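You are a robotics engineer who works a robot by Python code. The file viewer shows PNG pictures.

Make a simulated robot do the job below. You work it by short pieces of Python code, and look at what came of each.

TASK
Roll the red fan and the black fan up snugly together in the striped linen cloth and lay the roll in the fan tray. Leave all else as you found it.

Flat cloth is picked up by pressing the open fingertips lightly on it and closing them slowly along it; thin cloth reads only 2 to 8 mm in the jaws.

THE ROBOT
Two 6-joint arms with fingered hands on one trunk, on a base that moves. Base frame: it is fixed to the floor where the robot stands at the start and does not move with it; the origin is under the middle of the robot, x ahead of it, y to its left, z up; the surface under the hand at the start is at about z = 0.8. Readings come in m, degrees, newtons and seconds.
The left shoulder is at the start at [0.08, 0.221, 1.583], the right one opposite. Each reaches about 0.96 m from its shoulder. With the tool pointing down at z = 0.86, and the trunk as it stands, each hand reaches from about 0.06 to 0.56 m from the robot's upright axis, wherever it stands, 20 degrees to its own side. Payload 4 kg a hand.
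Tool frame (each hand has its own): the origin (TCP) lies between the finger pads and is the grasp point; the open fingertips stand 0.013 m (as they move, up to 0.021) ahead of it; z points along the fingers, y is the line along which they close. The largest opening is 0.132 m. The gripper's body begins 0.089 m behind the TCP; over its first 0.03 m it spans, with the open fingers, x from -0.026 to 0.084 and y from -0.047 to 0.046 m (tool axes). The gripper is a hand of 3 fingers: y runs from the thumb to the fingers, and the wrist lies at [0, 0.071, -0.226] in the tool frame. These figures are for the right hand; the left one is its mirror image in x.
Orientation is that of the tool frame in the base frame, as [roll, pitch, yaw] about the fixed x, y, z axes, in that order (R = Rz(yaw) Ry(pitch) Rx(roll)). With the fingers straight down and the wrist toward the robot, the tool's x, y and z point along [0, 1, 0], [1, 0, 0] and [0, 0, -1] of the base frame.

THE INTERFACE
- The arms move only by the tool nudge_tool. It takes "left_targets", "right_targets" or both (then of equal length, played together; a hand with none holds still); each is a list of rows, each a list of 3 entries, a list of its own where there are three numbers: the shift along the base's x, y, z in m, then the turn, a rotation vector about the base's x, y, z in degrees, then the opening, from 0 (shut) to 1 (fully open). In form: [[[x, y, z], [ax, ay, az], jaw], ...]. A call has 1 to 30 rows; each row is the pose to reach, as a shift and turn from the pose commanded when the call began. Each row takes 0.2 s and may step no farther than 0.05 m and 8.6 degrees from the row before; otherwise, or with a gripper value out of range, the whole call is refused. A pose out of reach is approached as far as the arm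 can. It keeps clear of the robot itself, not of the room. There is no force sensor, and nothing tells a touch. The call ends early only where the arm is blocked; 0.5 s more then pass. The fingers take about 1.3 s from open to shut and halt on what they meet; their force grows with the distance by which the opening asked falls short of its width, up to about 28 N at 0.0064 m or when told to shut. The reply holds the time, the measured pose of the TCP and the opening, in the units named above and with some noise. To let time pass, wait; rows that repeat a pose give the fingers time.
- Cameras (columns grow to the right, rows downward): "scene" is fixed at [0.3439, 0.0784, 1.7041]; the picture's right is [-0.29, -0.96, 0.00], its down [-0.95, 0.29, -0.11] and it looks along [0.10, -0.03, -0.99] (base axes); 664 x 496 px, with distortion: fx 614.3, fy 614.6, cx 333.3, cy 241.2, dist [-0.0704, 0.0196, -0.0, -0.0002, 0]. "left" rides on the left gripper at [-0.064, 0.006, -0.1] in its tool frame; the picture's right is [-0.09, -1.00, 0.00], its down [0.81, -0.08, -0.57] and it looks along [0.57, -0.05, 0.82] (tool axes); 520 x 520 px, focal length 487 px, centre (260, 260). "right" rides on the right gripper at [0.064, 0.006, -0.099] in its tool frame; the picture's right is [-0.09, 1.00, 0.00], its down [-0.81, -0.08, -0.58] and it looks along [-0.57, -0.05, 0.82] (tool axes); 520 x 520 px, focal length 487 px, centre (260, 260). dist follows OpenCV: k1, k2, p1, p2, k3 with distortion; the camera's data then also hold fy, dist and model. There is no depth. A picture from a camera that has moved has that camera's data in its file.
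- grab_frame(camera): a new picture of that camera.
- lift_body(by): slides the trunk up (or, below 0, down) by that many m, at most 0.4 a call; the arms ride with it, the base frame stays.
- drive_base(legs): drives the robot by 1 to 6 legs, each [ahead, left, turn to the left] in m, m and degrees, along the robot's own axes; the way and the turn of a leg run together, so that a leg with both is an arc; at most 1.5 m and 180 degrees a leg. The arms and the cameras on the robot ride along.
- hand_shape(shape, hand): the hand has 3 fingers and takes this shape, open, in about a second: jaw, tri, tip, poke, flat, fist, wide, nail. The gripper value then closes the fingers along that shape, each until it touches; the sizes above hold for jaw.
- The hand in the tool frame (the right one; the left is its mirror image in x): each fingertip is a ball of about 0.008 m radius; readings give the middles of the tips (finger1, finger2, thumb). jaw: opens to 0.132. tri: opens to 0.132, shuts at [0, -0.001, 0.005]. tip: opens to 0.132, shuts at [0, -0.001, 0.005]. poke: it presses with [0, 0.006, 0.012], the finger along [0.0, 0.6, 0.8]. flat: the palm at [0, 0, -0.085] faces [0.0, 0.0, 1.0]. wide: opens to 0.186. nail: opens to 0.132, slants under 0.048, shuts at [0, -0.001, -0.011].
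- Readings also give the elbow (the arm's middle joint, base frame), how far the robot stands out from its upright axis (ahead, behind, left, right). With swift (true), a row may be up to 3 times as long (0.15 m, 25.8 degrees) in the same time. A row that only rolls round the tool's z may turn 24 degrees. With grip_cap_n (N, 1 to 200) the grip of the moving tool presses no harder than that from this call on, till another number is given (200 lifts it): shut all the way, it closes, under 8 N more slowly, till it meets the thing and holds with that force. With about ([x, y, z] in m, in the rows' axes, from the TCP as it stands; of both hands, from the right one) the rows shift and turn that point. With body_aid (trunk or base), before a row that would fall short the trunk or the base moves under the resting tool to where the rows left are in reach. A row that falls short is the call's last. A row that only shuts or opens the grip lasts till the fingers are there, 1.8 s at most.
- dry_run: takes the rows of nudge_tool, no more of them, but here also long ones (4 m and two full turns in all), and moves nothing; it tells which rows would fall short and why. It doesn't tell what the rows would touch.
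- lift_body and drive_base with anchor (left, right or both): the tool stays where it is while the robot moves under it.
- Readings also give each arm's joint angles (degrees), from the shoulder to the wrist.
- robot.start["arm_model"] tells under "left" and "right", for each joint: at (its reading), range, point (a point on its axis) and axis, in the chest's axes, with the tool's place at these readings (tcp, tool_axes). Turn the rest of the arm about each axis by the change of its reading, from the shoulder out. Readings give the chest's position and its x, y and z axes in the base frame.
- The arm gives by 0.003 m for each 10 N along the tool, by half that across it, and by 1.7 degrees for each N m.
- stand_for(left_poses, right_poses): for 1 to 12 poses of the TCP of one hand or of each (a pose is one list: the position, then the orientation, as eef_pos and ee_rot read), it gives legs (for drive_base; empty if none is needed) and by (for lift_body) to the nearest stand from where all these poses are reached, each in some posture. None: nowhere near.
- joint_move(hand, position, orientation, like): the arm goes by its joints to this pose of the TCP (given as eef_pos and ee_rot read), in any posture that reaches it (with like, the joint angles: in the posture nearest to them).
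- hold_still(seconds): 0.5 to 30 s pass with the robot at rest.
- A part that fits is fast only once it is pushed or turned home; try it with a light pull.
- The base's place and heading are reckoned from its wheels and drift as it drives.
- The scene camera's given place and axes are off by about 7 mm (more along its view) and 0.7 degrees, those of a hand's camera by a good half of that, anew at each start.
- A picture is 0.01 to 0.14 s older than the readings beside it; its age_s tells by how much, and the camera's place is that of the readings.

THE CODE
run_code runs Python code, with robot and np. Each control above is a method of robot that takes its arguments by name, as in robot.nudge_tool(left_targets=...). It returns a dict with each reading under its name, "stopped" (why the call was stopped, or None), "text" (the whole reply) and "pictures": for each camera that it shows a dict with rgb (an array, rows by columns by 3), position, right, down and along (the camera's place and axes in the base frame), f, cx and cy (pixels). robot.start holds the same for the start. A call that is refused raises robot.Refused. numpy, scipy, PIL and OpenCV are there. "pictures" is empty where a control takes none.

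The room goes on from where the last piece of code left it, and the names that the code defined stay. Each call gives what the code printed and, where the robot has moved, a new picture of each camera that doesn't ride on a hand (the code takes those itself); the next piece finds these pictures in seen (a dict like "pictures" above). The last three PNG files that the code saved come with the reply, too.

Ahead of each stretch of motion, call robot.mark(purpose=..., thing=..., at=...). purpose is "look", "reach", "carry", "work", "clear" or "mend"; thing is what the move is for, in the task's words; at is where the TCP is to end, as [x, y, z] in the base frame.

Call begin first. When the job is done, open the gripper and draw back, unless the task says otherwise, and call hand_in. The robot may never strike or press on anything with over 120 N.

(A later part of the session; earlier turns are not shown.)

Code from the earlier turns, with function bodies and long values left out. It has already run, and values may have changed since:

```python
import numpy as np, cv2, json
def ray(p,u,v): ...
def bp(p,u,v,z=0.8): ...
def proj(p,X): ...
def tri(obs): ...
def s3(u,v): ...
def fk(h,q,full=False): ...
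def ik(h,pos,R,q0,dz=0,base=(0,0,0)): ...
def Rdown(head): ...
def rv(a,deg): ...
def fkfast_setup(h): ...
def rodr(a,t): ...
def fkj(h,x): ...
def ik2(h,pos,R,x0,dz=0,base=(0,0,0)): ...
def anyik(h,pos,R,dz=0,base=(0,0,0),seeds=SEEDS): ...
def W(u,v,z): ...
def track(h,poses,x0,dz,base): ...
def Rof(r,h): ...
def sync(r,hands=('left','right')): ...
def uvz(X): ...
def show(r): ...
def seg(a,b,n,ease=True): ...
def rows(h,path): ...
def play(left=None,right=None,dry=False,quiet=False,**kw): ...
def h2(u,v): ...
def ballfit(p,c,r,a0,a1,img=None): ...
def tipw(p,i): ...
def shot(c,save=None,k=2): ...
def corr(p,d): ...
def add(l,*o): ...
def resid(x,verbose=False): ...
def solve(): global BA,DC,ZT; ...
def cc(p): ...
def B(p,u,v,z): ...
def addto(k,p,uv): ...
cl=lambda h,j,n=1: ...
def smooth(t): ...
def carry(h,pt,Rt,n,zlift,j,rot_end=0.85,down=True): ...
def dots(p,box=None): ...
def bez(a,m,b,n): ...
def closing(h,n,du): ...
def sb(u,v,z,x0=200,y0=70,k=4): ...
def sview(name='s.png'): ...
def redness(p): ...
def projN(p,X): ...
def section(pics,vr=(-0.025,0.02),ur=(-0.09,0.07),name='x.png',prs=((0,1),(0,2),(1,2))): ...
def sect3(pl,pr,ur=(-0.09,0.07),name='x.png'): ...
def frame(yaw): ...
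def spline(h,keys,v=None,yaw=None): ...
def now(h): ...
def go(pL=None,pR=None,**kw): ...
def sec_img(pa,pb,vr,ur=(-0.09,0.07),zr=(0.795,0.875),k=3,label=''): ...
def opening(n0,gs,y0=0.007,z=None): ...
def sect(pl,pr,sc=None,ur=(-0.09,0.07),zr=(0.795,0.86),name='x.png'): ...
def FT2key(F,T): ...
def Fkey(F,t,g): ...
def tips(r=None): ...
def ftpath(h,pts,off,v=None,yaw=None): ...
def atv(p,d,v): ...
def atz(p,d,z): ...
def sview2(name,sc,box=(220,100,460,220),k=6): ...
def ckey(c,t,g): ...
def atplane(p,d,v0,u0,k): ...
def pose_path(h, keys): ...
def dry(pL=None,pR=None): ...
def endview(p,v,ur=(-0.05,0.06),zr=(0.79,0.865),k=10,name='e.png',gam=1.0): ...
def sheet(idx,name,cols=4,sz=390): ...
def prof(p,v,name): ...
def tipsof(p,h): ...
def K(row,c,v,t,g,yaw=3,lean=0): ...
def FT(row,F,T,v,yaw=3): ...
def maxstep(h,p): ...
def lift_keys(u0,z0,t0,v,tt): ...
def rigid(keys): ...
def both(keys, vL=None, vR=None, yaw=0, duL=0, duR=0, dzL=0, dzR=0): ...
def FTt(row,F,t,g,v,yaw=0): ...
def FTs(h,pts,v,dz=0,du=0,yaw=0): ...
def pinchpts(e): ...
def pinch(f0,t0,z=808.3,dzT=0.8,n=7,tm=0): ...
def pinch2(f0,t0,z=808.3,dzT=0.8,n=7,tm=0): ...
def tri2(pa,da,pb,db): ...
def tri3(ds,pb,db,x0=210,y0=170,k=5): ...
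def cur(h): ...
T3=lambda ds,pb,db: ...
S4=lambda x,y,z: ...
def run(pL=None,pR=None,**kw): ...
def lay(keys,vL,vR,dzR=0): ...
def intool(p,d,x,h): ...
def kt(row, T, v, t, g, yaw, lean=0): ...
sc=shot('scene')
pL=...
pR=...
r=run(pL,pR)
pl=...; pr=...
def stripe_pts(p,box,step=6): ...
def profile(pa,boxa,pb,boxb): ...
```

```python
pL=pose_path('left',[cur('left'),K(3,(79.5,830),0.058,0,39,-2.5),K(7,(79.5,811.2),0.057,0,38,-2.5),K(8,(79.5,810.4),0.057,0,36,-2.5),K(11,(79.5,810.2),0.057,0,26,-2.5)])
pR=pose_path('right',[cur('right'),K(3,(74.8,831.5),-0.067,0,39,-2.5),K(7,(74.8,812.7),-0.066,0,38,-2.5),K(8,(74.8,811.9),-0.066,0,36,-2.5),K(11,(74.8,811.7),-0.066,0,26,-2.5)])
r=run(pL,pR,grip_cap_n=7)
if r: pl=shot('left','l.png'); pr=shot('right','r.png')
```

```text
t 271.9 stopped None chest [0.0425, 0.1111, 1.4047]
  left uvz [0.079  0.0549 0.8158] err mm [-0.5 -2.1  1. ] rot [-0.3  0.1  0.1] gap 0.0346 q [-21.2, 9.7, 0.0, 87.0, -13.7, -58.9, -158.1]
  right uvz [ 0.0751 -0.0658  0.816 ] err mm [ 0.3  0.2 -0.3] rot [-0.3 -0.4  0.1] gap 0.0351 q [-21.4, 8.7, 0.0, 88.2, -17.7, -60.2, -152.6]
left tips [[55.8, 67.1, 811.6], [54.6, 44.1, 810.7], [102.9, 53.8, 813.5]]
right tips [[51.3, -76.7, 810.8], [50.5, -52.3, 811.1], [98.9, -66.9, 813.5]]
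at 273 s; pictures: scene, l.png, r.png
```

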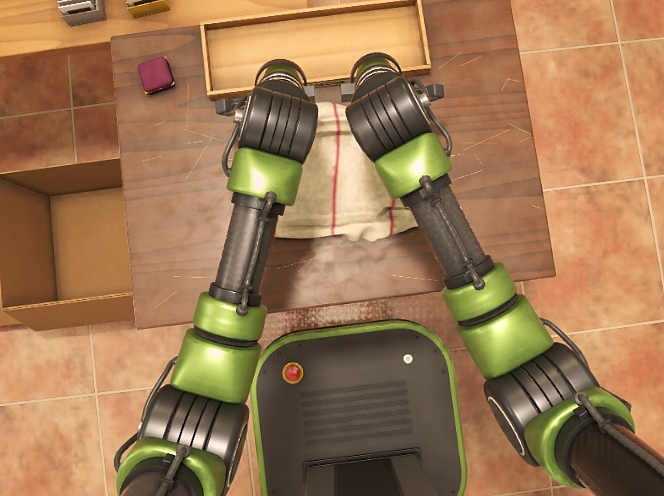

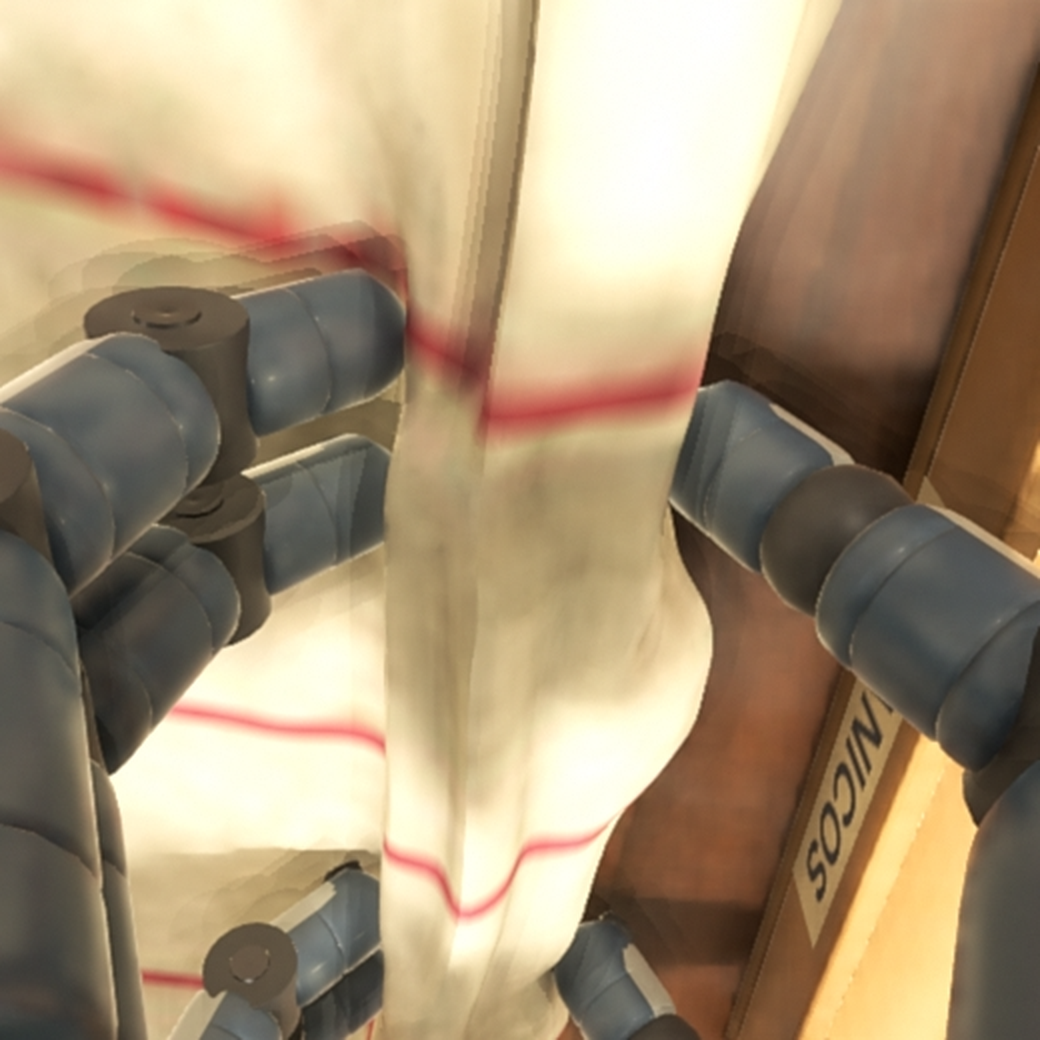

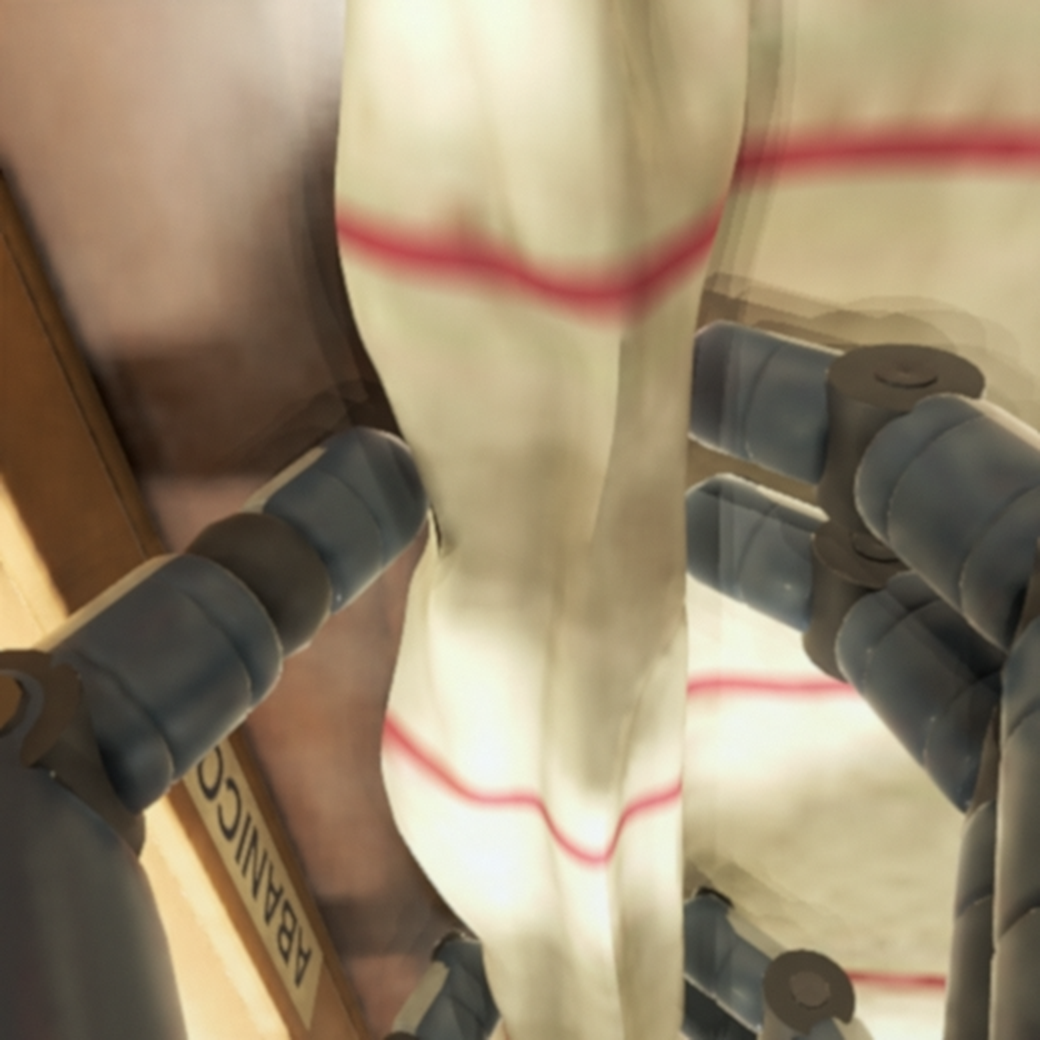

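```python
robot.mark(purpose='work',thing='fans in the striped linen cloth',at=[float(x) for x in W(0.10,0.057,1.02)])
pL,pR=rigid([(2,0,0,0.008,0,0),(5,0.0,0,0.04,0,0)])
r=run(pL,pR)
if r: pl=shot('left','l.png'); pr=shot('right','r.png')
```

```text
t 274.5 stopped None chest [0.0433, 0.1109, 1.4046]
  left uvz [0.0781 0.0564 0.8553] err mm [-1.4 -0.6  0.5] rot [-0.3  0.1  0.1] gap 0.0272 q [-21.2, 9.9, 0.0, 93.3, -12.9, -65.2, -159.8]
  right uvz [ 0.0752 -0.0659  0.8559] err mm [ 0.4  0.1 -0.4] rot [-0.3 -0.4  0.1] gap 0.0254 q [-21.3, 9.2, 0.0, 94.3, -16.7, -66.6, -154.9]
left tips [[58.6, 69.4, 850.0], [56.2, 45.2, 850.1], [99.5, 56.0, 850.9]]
right tips [[53.6, -77.2, 851.1], [54.7, -52.9, 850.6], [96.4, -67.6, 852.1]]
at 274 s; pictures: scene, l.png, r.png
```

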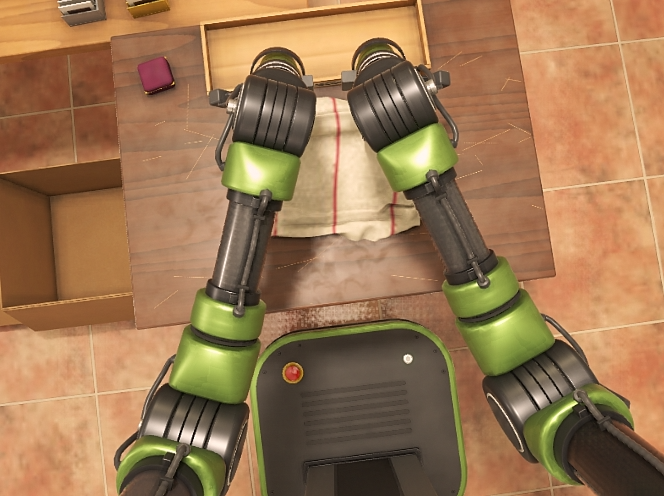

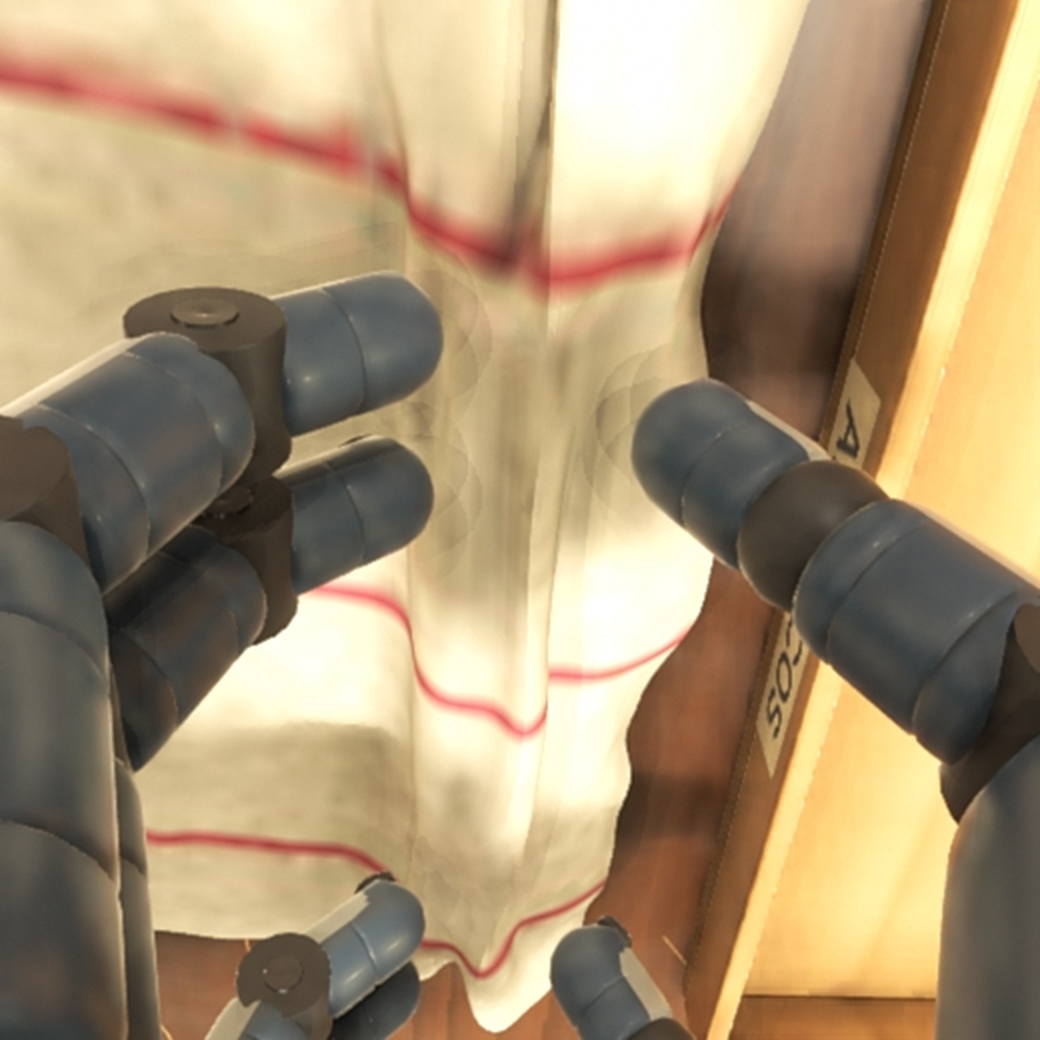

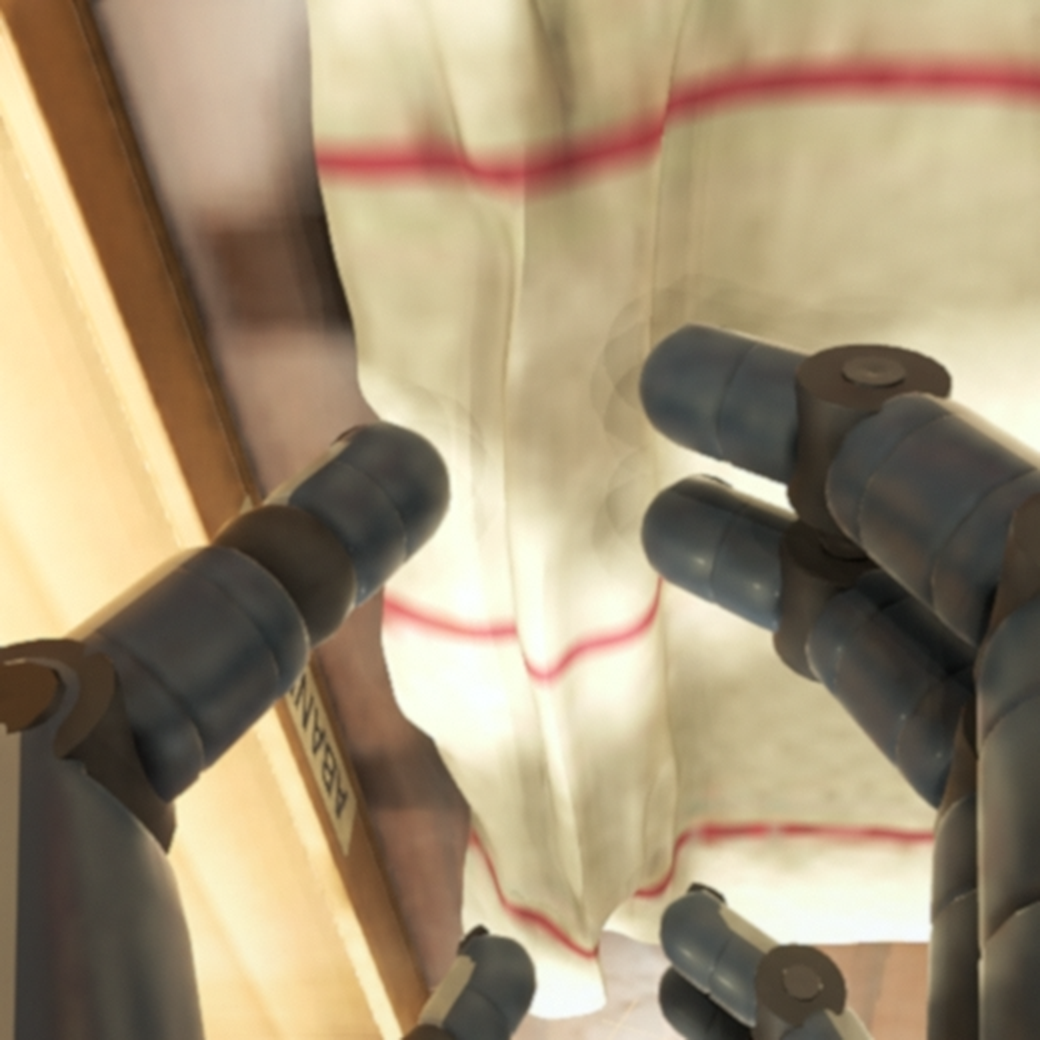

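```python
for x in profile(pl,(320,570,686,755),pr,(386,575,662,695))[::2]: print(x)
robot.mark(purpose='mend',thing='fans in the striped linen cloth',at=[float(x) for x in W(0.079,0.052,0.813)])
pL=pose_path('left',[cur('left'),K(3,(79.5,832),0.053,1,43,-2.5,-1),K(6,(79.5,809.5),0.051,1.5,42,-2.5,-1),K(7,(79.5,807.8),0.051,1.5,40,-2.5,-1),K(10,(79.5,807.4),0.051,2,27,-2.5,-1),K(11,(79.5,807.4),0.051,2,22,-2.5,-1)])
pR=pose_path('right',[cur('right'),K(3,(74.8,833),-0.063,2,43,-2.5,1),K(6,(74.8,810.8),-0.060,2.5,42,-2.5,1),K(7,(74.8,809.0),-0.060,2.5,40,-2.5,1),K(10,(74.8,808.6),-0.060,3,27,-2.5,1),K(11,(74.8,808.6),-0.060,3,22,-2.5,1)])
r=run(pL,pR,grip_cap_n=18)
if r: pl=shot('left','l.png'); pr=shot('right','r.png')
```

```text
([51.3, -4.1, 814.2], np.float64(17.8))
([53.1, -4.5, 814.0], np.float64(14.0))
([55.0, -5.0, 814.0], np.float64(10.2))
([56.9, -5.9, 814.5], np.float64(6.4))
([59.0, -7.8, 816.4], np.float64(2.5))
([66.7, -15.9, 830.8], np.float64(0.2))
([70.4, -16.0, 831.8], np.float64(0.0))
([74.1, -15.7, 832.6], np.float64(0.1))
([77.9, -14.9, 835.6], np.float64(0.1))
([81.7, -15.6, 838.3], np.float64(0.1))
([89.2, -14.5, 824.4], np.float64(0.0))
([93.0, -14.7, 824.5], np.float64(0.1))
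t 277.2 stopped None chest [0.0413, 0.1117, 1.4038]
  left uvz [0.0793 0.0499 0.8134] err mm [-0.3 -1.1  1.4] rot [-0.  -0.2  0.1] gap 0.0348 q [-21.2, 11.0, 0.0, 85.2, -12.4, -59.8, -158.3]
  right uvz [ 0.076  -0.0609  0.8136] err mm [ 0.9 -0.9  0.4] rot [-0.2 -0.5  0.1] gap 0.0352 q [-21.0, 10.5, 0.0, 86.0, -15.4, -61.8, -153.1]
left tips [[56.0, 63.2, 810.5], [55.0, 39.0, 809.6], [101.7, 48.5, 809.9]]
right tips [[51.7, -72.0, 809.9], [52.1, -47.2, 809.4], [98.7, -63.0, 811.3]]
at 277 s; pictures: scene, l.png, r.png
```

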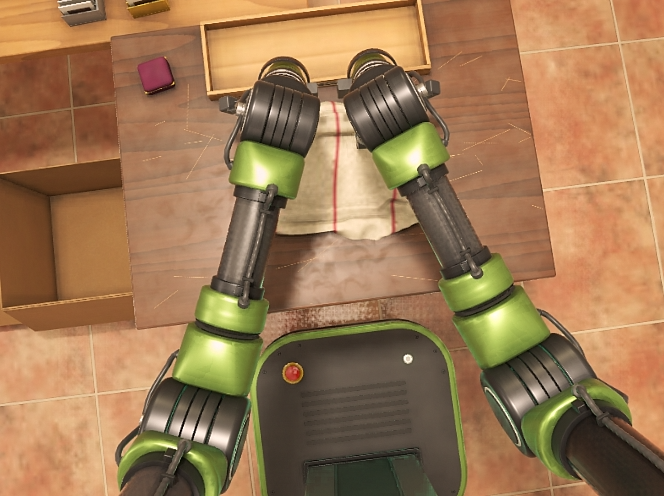

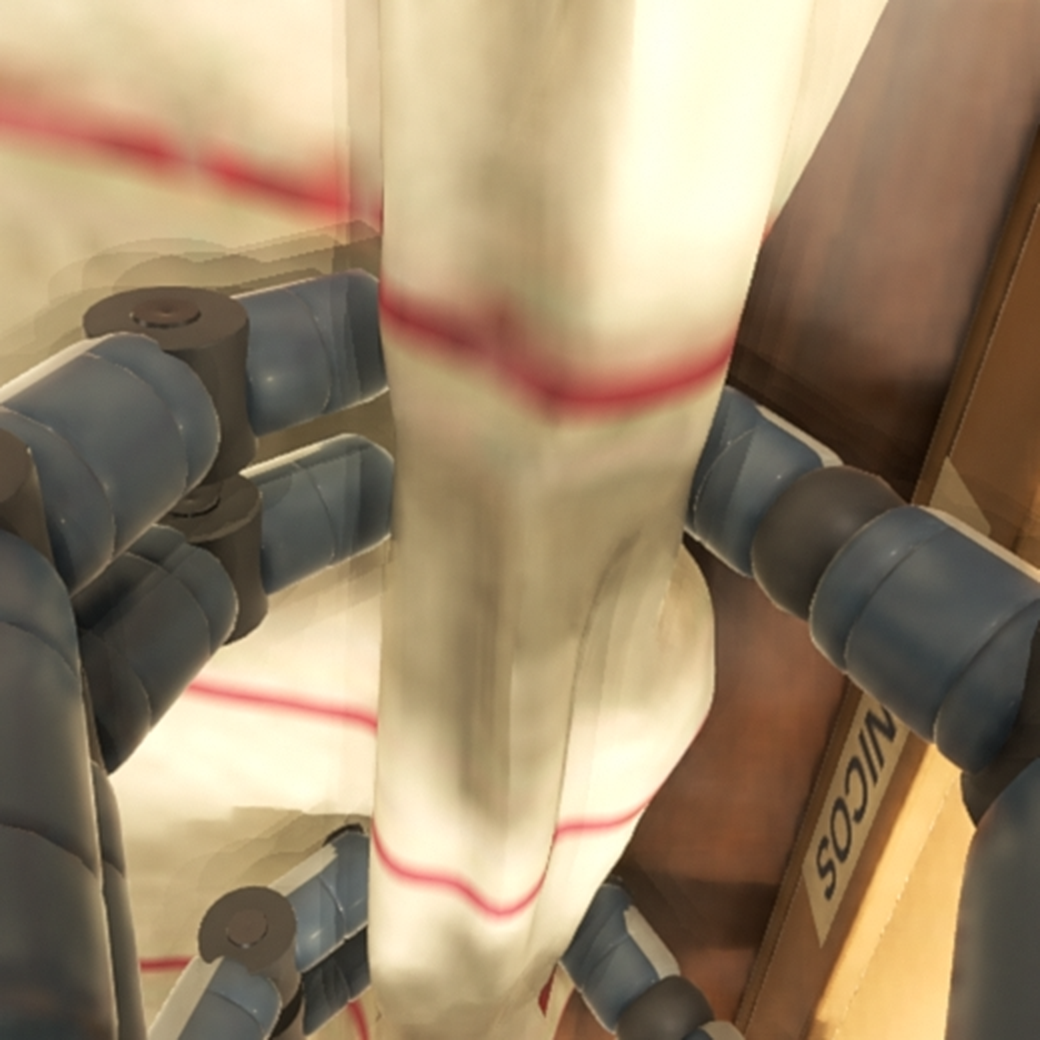

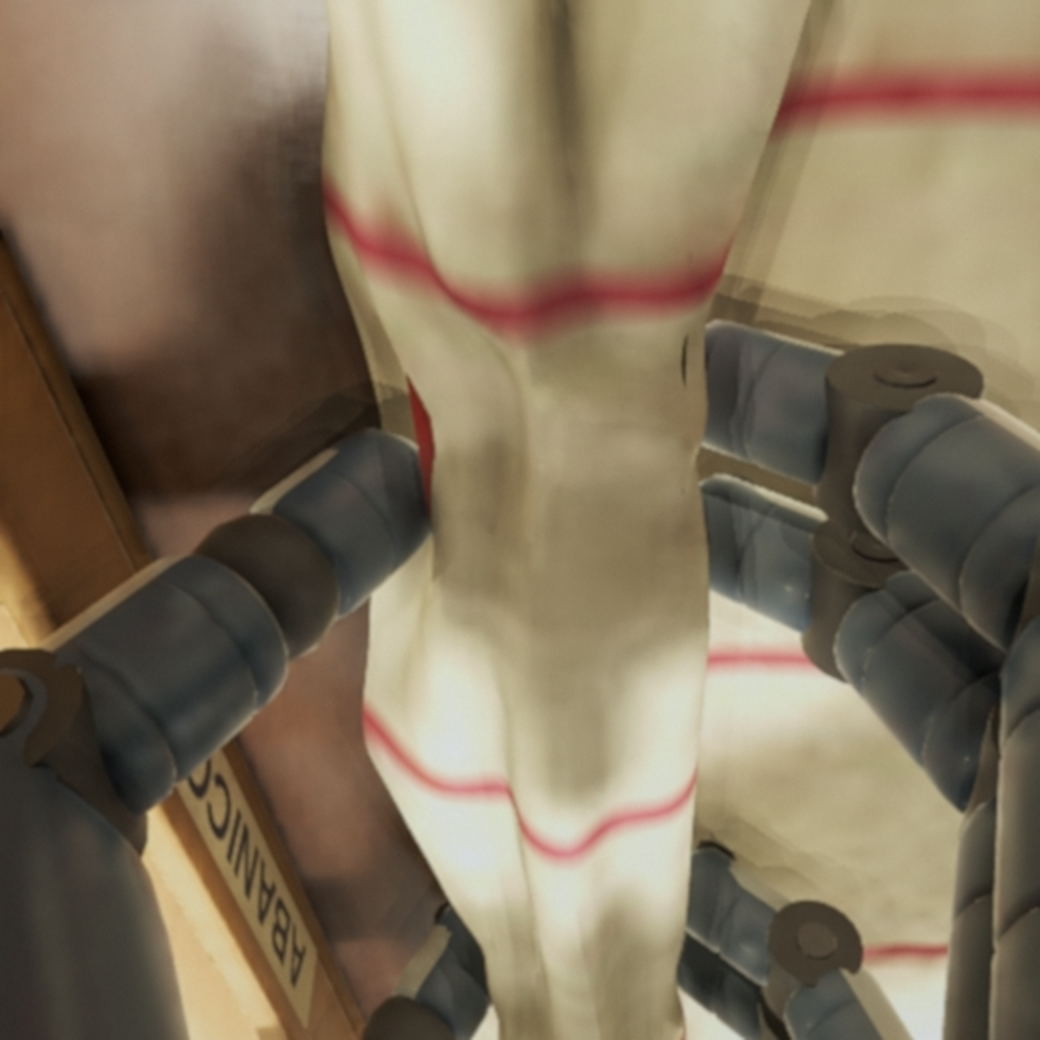

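```python
robot.mark(purpose='work',thing='fans in the striped linen cloth',at=[float(x) for x in W(0.10,0.051,1.02)])
pL,pR=rigid([(2,0,0,0.007,0,0),(4,0.0,0,0.022,0,0)])
r=run(pL,pR)
if r: pl=shot('left','l.png'); pr=shot('right','r.png')
```

```text
t 278.6 stopped None chest [0.0427, 0.1108, 1.4045]
  left uvz [0.0786 0.0502 0.8332] err mm [-1.  -0.8 -0.8] rot [0.  0.2 0.1] gap 0.0348 q [-21.1, 11.0, 0.0, 88.7, -11.9, -63.4, -159.2]
  right uvz [ 0.0737 -0.0584  0.8338] err mm [-1.3  1.6 -1.4] rot [-0.1 -0.4  0.1] gap 0.0347 q [-21.1, 10.5, 0.0, 89.4, -14.9, -65.3, -154.0]
left tips [[55.4, 63.5, 830.5], [54.3, 39.3, 829.5], [101.0, 48.8, 829.5]]
right tips [[49.4, -69.5, 830.1], [49.8, -44.7, 829.7], [96.5, -60.5, 831.4]]
at 279 s; pictures: scene, l.png, r.png
```

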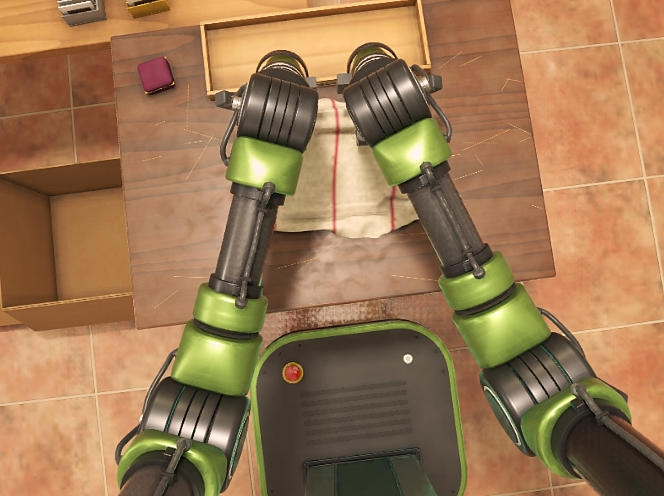

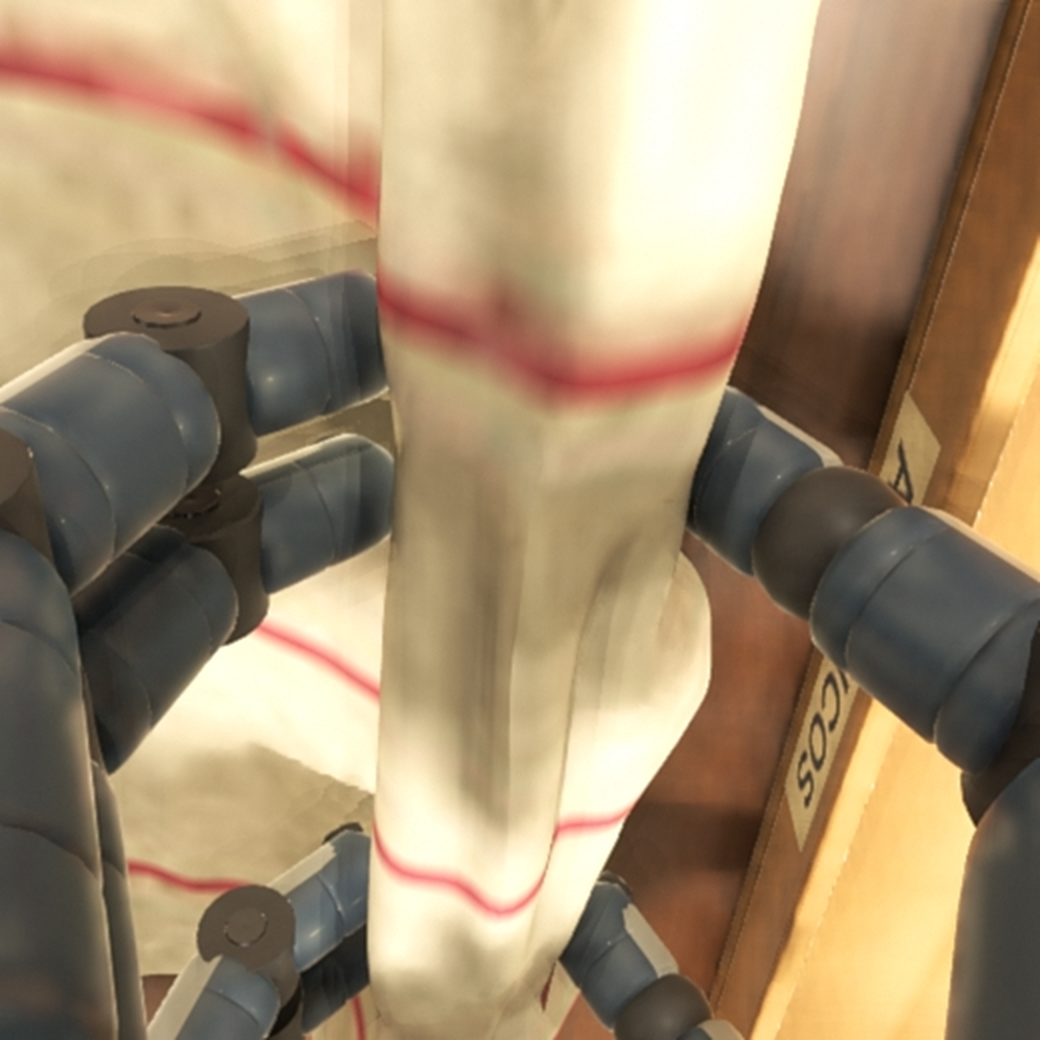

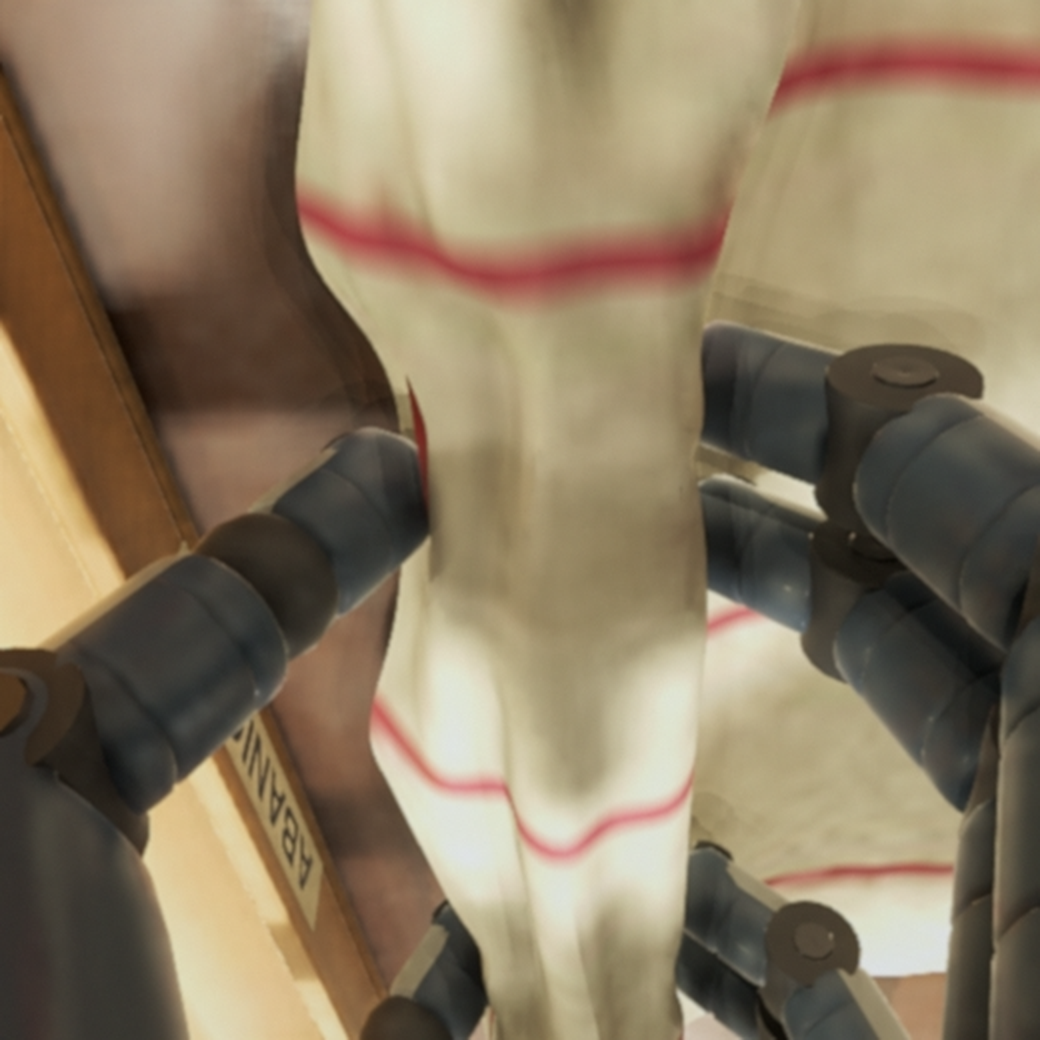

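```python
pL,pR=rigid([(5,0.010,0.003,0.085,1.2,0),(11,0.028,0.006,0.180,2.4,0)])
r=run(pL,pR)
if r: pl=shot('left','l.png'); pr=shot('right','r.png'); sc=shot('scene'); sview2('s.png',sc,(200,30,480,280),4)
```

```text
t 281.8 stopped None chest [0.044, 0.1118, 1.4037]
  left uvz [0.1055 0.057  1.0135] err mm [ 0.1 -0.1 -0.5] rot [-0.3  0.2 -0. ] gap 0.0347 q [-19.6, 22.2, 0.0, 104.3, -10.9, -89.8, -163.8]
  right uvz [ 0.1045 -0.0534  1.0131] err mm [-0.9  0.6 -2.1] rot [-0.1 -0.3 -0.1] gap 0.0346 q [-20.2, 22.6, 0.0, 103.6, -11.6, -90.3, -163.0]
left tips [[81.7, 69.3, 1010.7], [81.6, 45.0, 1009.9], [127.9, 56.5, 1009.8]]
right tips [[80.7, -65.5, 1009.4], [80.1, -40.7, 1009.0], [127.3, -54.7, 1010.7]]
at 283 s; pictures: scene, l.png, r.png, s.png
```

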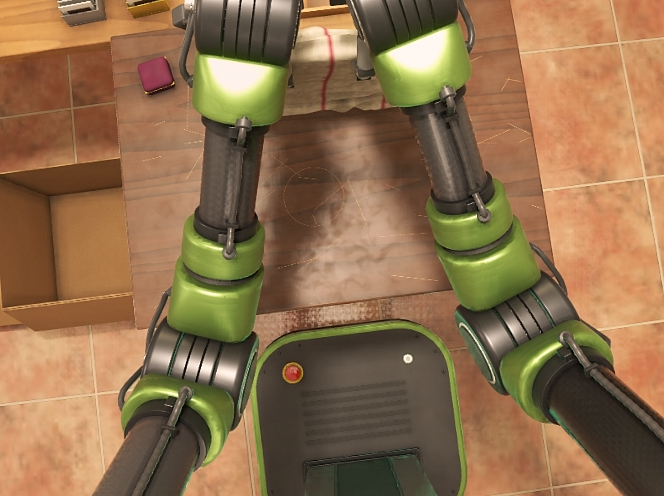

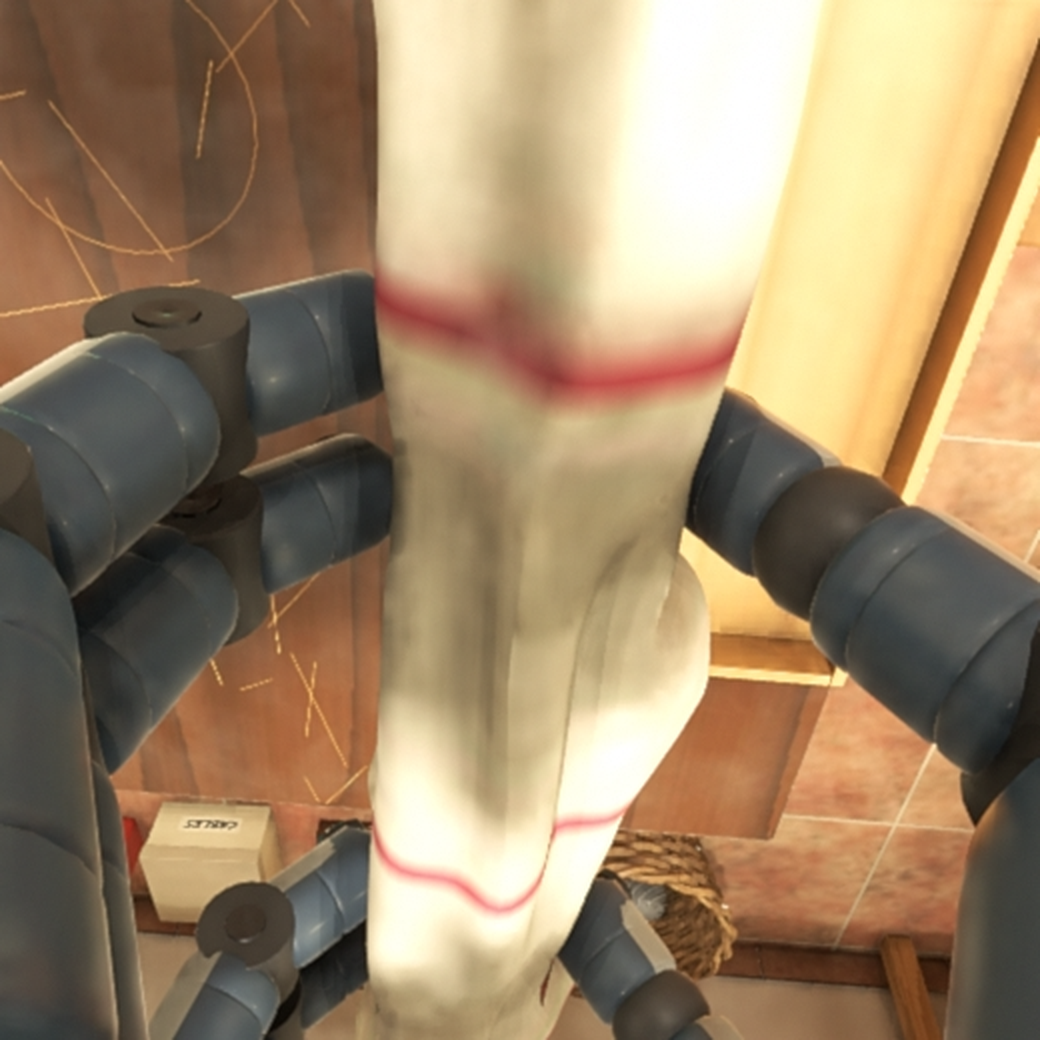

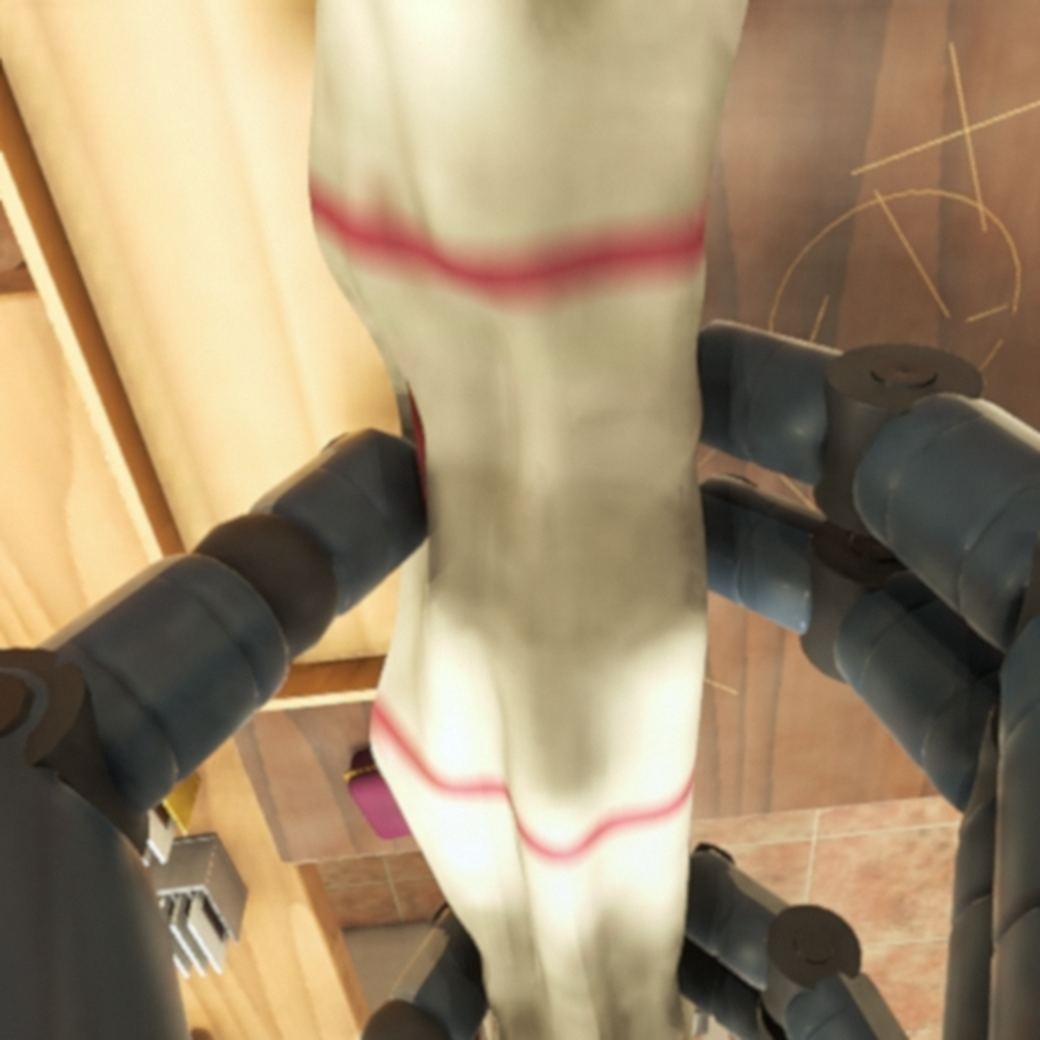

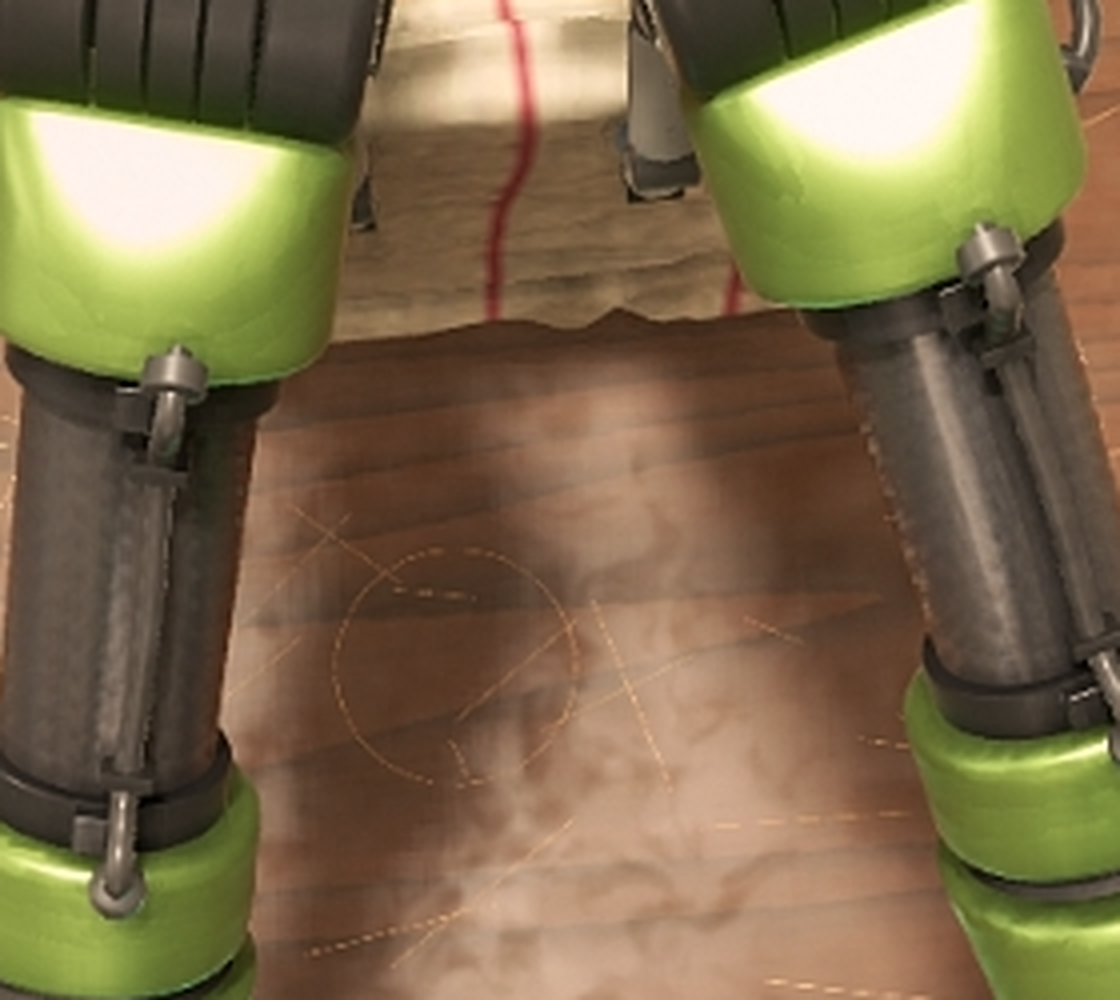

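```python
for z in (0.82,0.84,0.86): print(np.round(1000*sb(493,320,z,200,30,4)),np.round(1000*sb(732,315,z,200,30,4)))
print(np.round(1000*sb(527,130,1.005,200,30,4)))
u0=0.1054; z0=1.0135
way=[(3,0.107,0.985),(7,0.064,0.944),(11,0.010,0.893),(15,-0.040,0.847),(18,-0.063,0.824),(21,-0.072,0.8165)]
pL,pR=rigid([(n,u-u0,0,z-z0,0,0) for n,u,z in way])
r=run(pL,pR)
if r: pl=shot('left','l.png'); pr=shot('right','r.png'); sc=shot('scene'); sview2('s.png',sc,(200,70,480,320),4)
```

```text
[ 93.   3. 820.] [ 85. -83. 820.]
[ 87.   3. 840.] [ 79. -81. 840.]
[ 80.   4. 860.] [ 72. -79. 860.]
[  87.  -11. 1005.]
t 291.3 stopped None chest [0.0424, 0.1118, 1.4042]
  left uvz [-0.0725  0.056   0.8162] err mm [-0.4 -1.1 -0.8] rot [-0.3  0.2 -0. ] gap 0.034 q [-30.4, -10.2, 0.0, 109.5, -18.9, -66.1, -146.9]
  right uvz [-0.0725 -0.053   0.8171] err mm [-0.4  1.1 -1.1] rot [-0.1 -0.3 -0.1] gap 0.0347 q [-31.0, -9.4, 0.0, 108.9, -19.4, -67.2, -146.0]
left tips [[-95.3, 68.4, 812.6], [-96.3, 44.0, 812.6], [-49.7, 55.6, 813.4]]
right tips [[-96.3, -65.0, 813.4], [-96.8, -40.2, 813.0], [-49.7, -54.2, 814.7]]
at 293 s; pictures: scene, l.png, r.png, s.png
```

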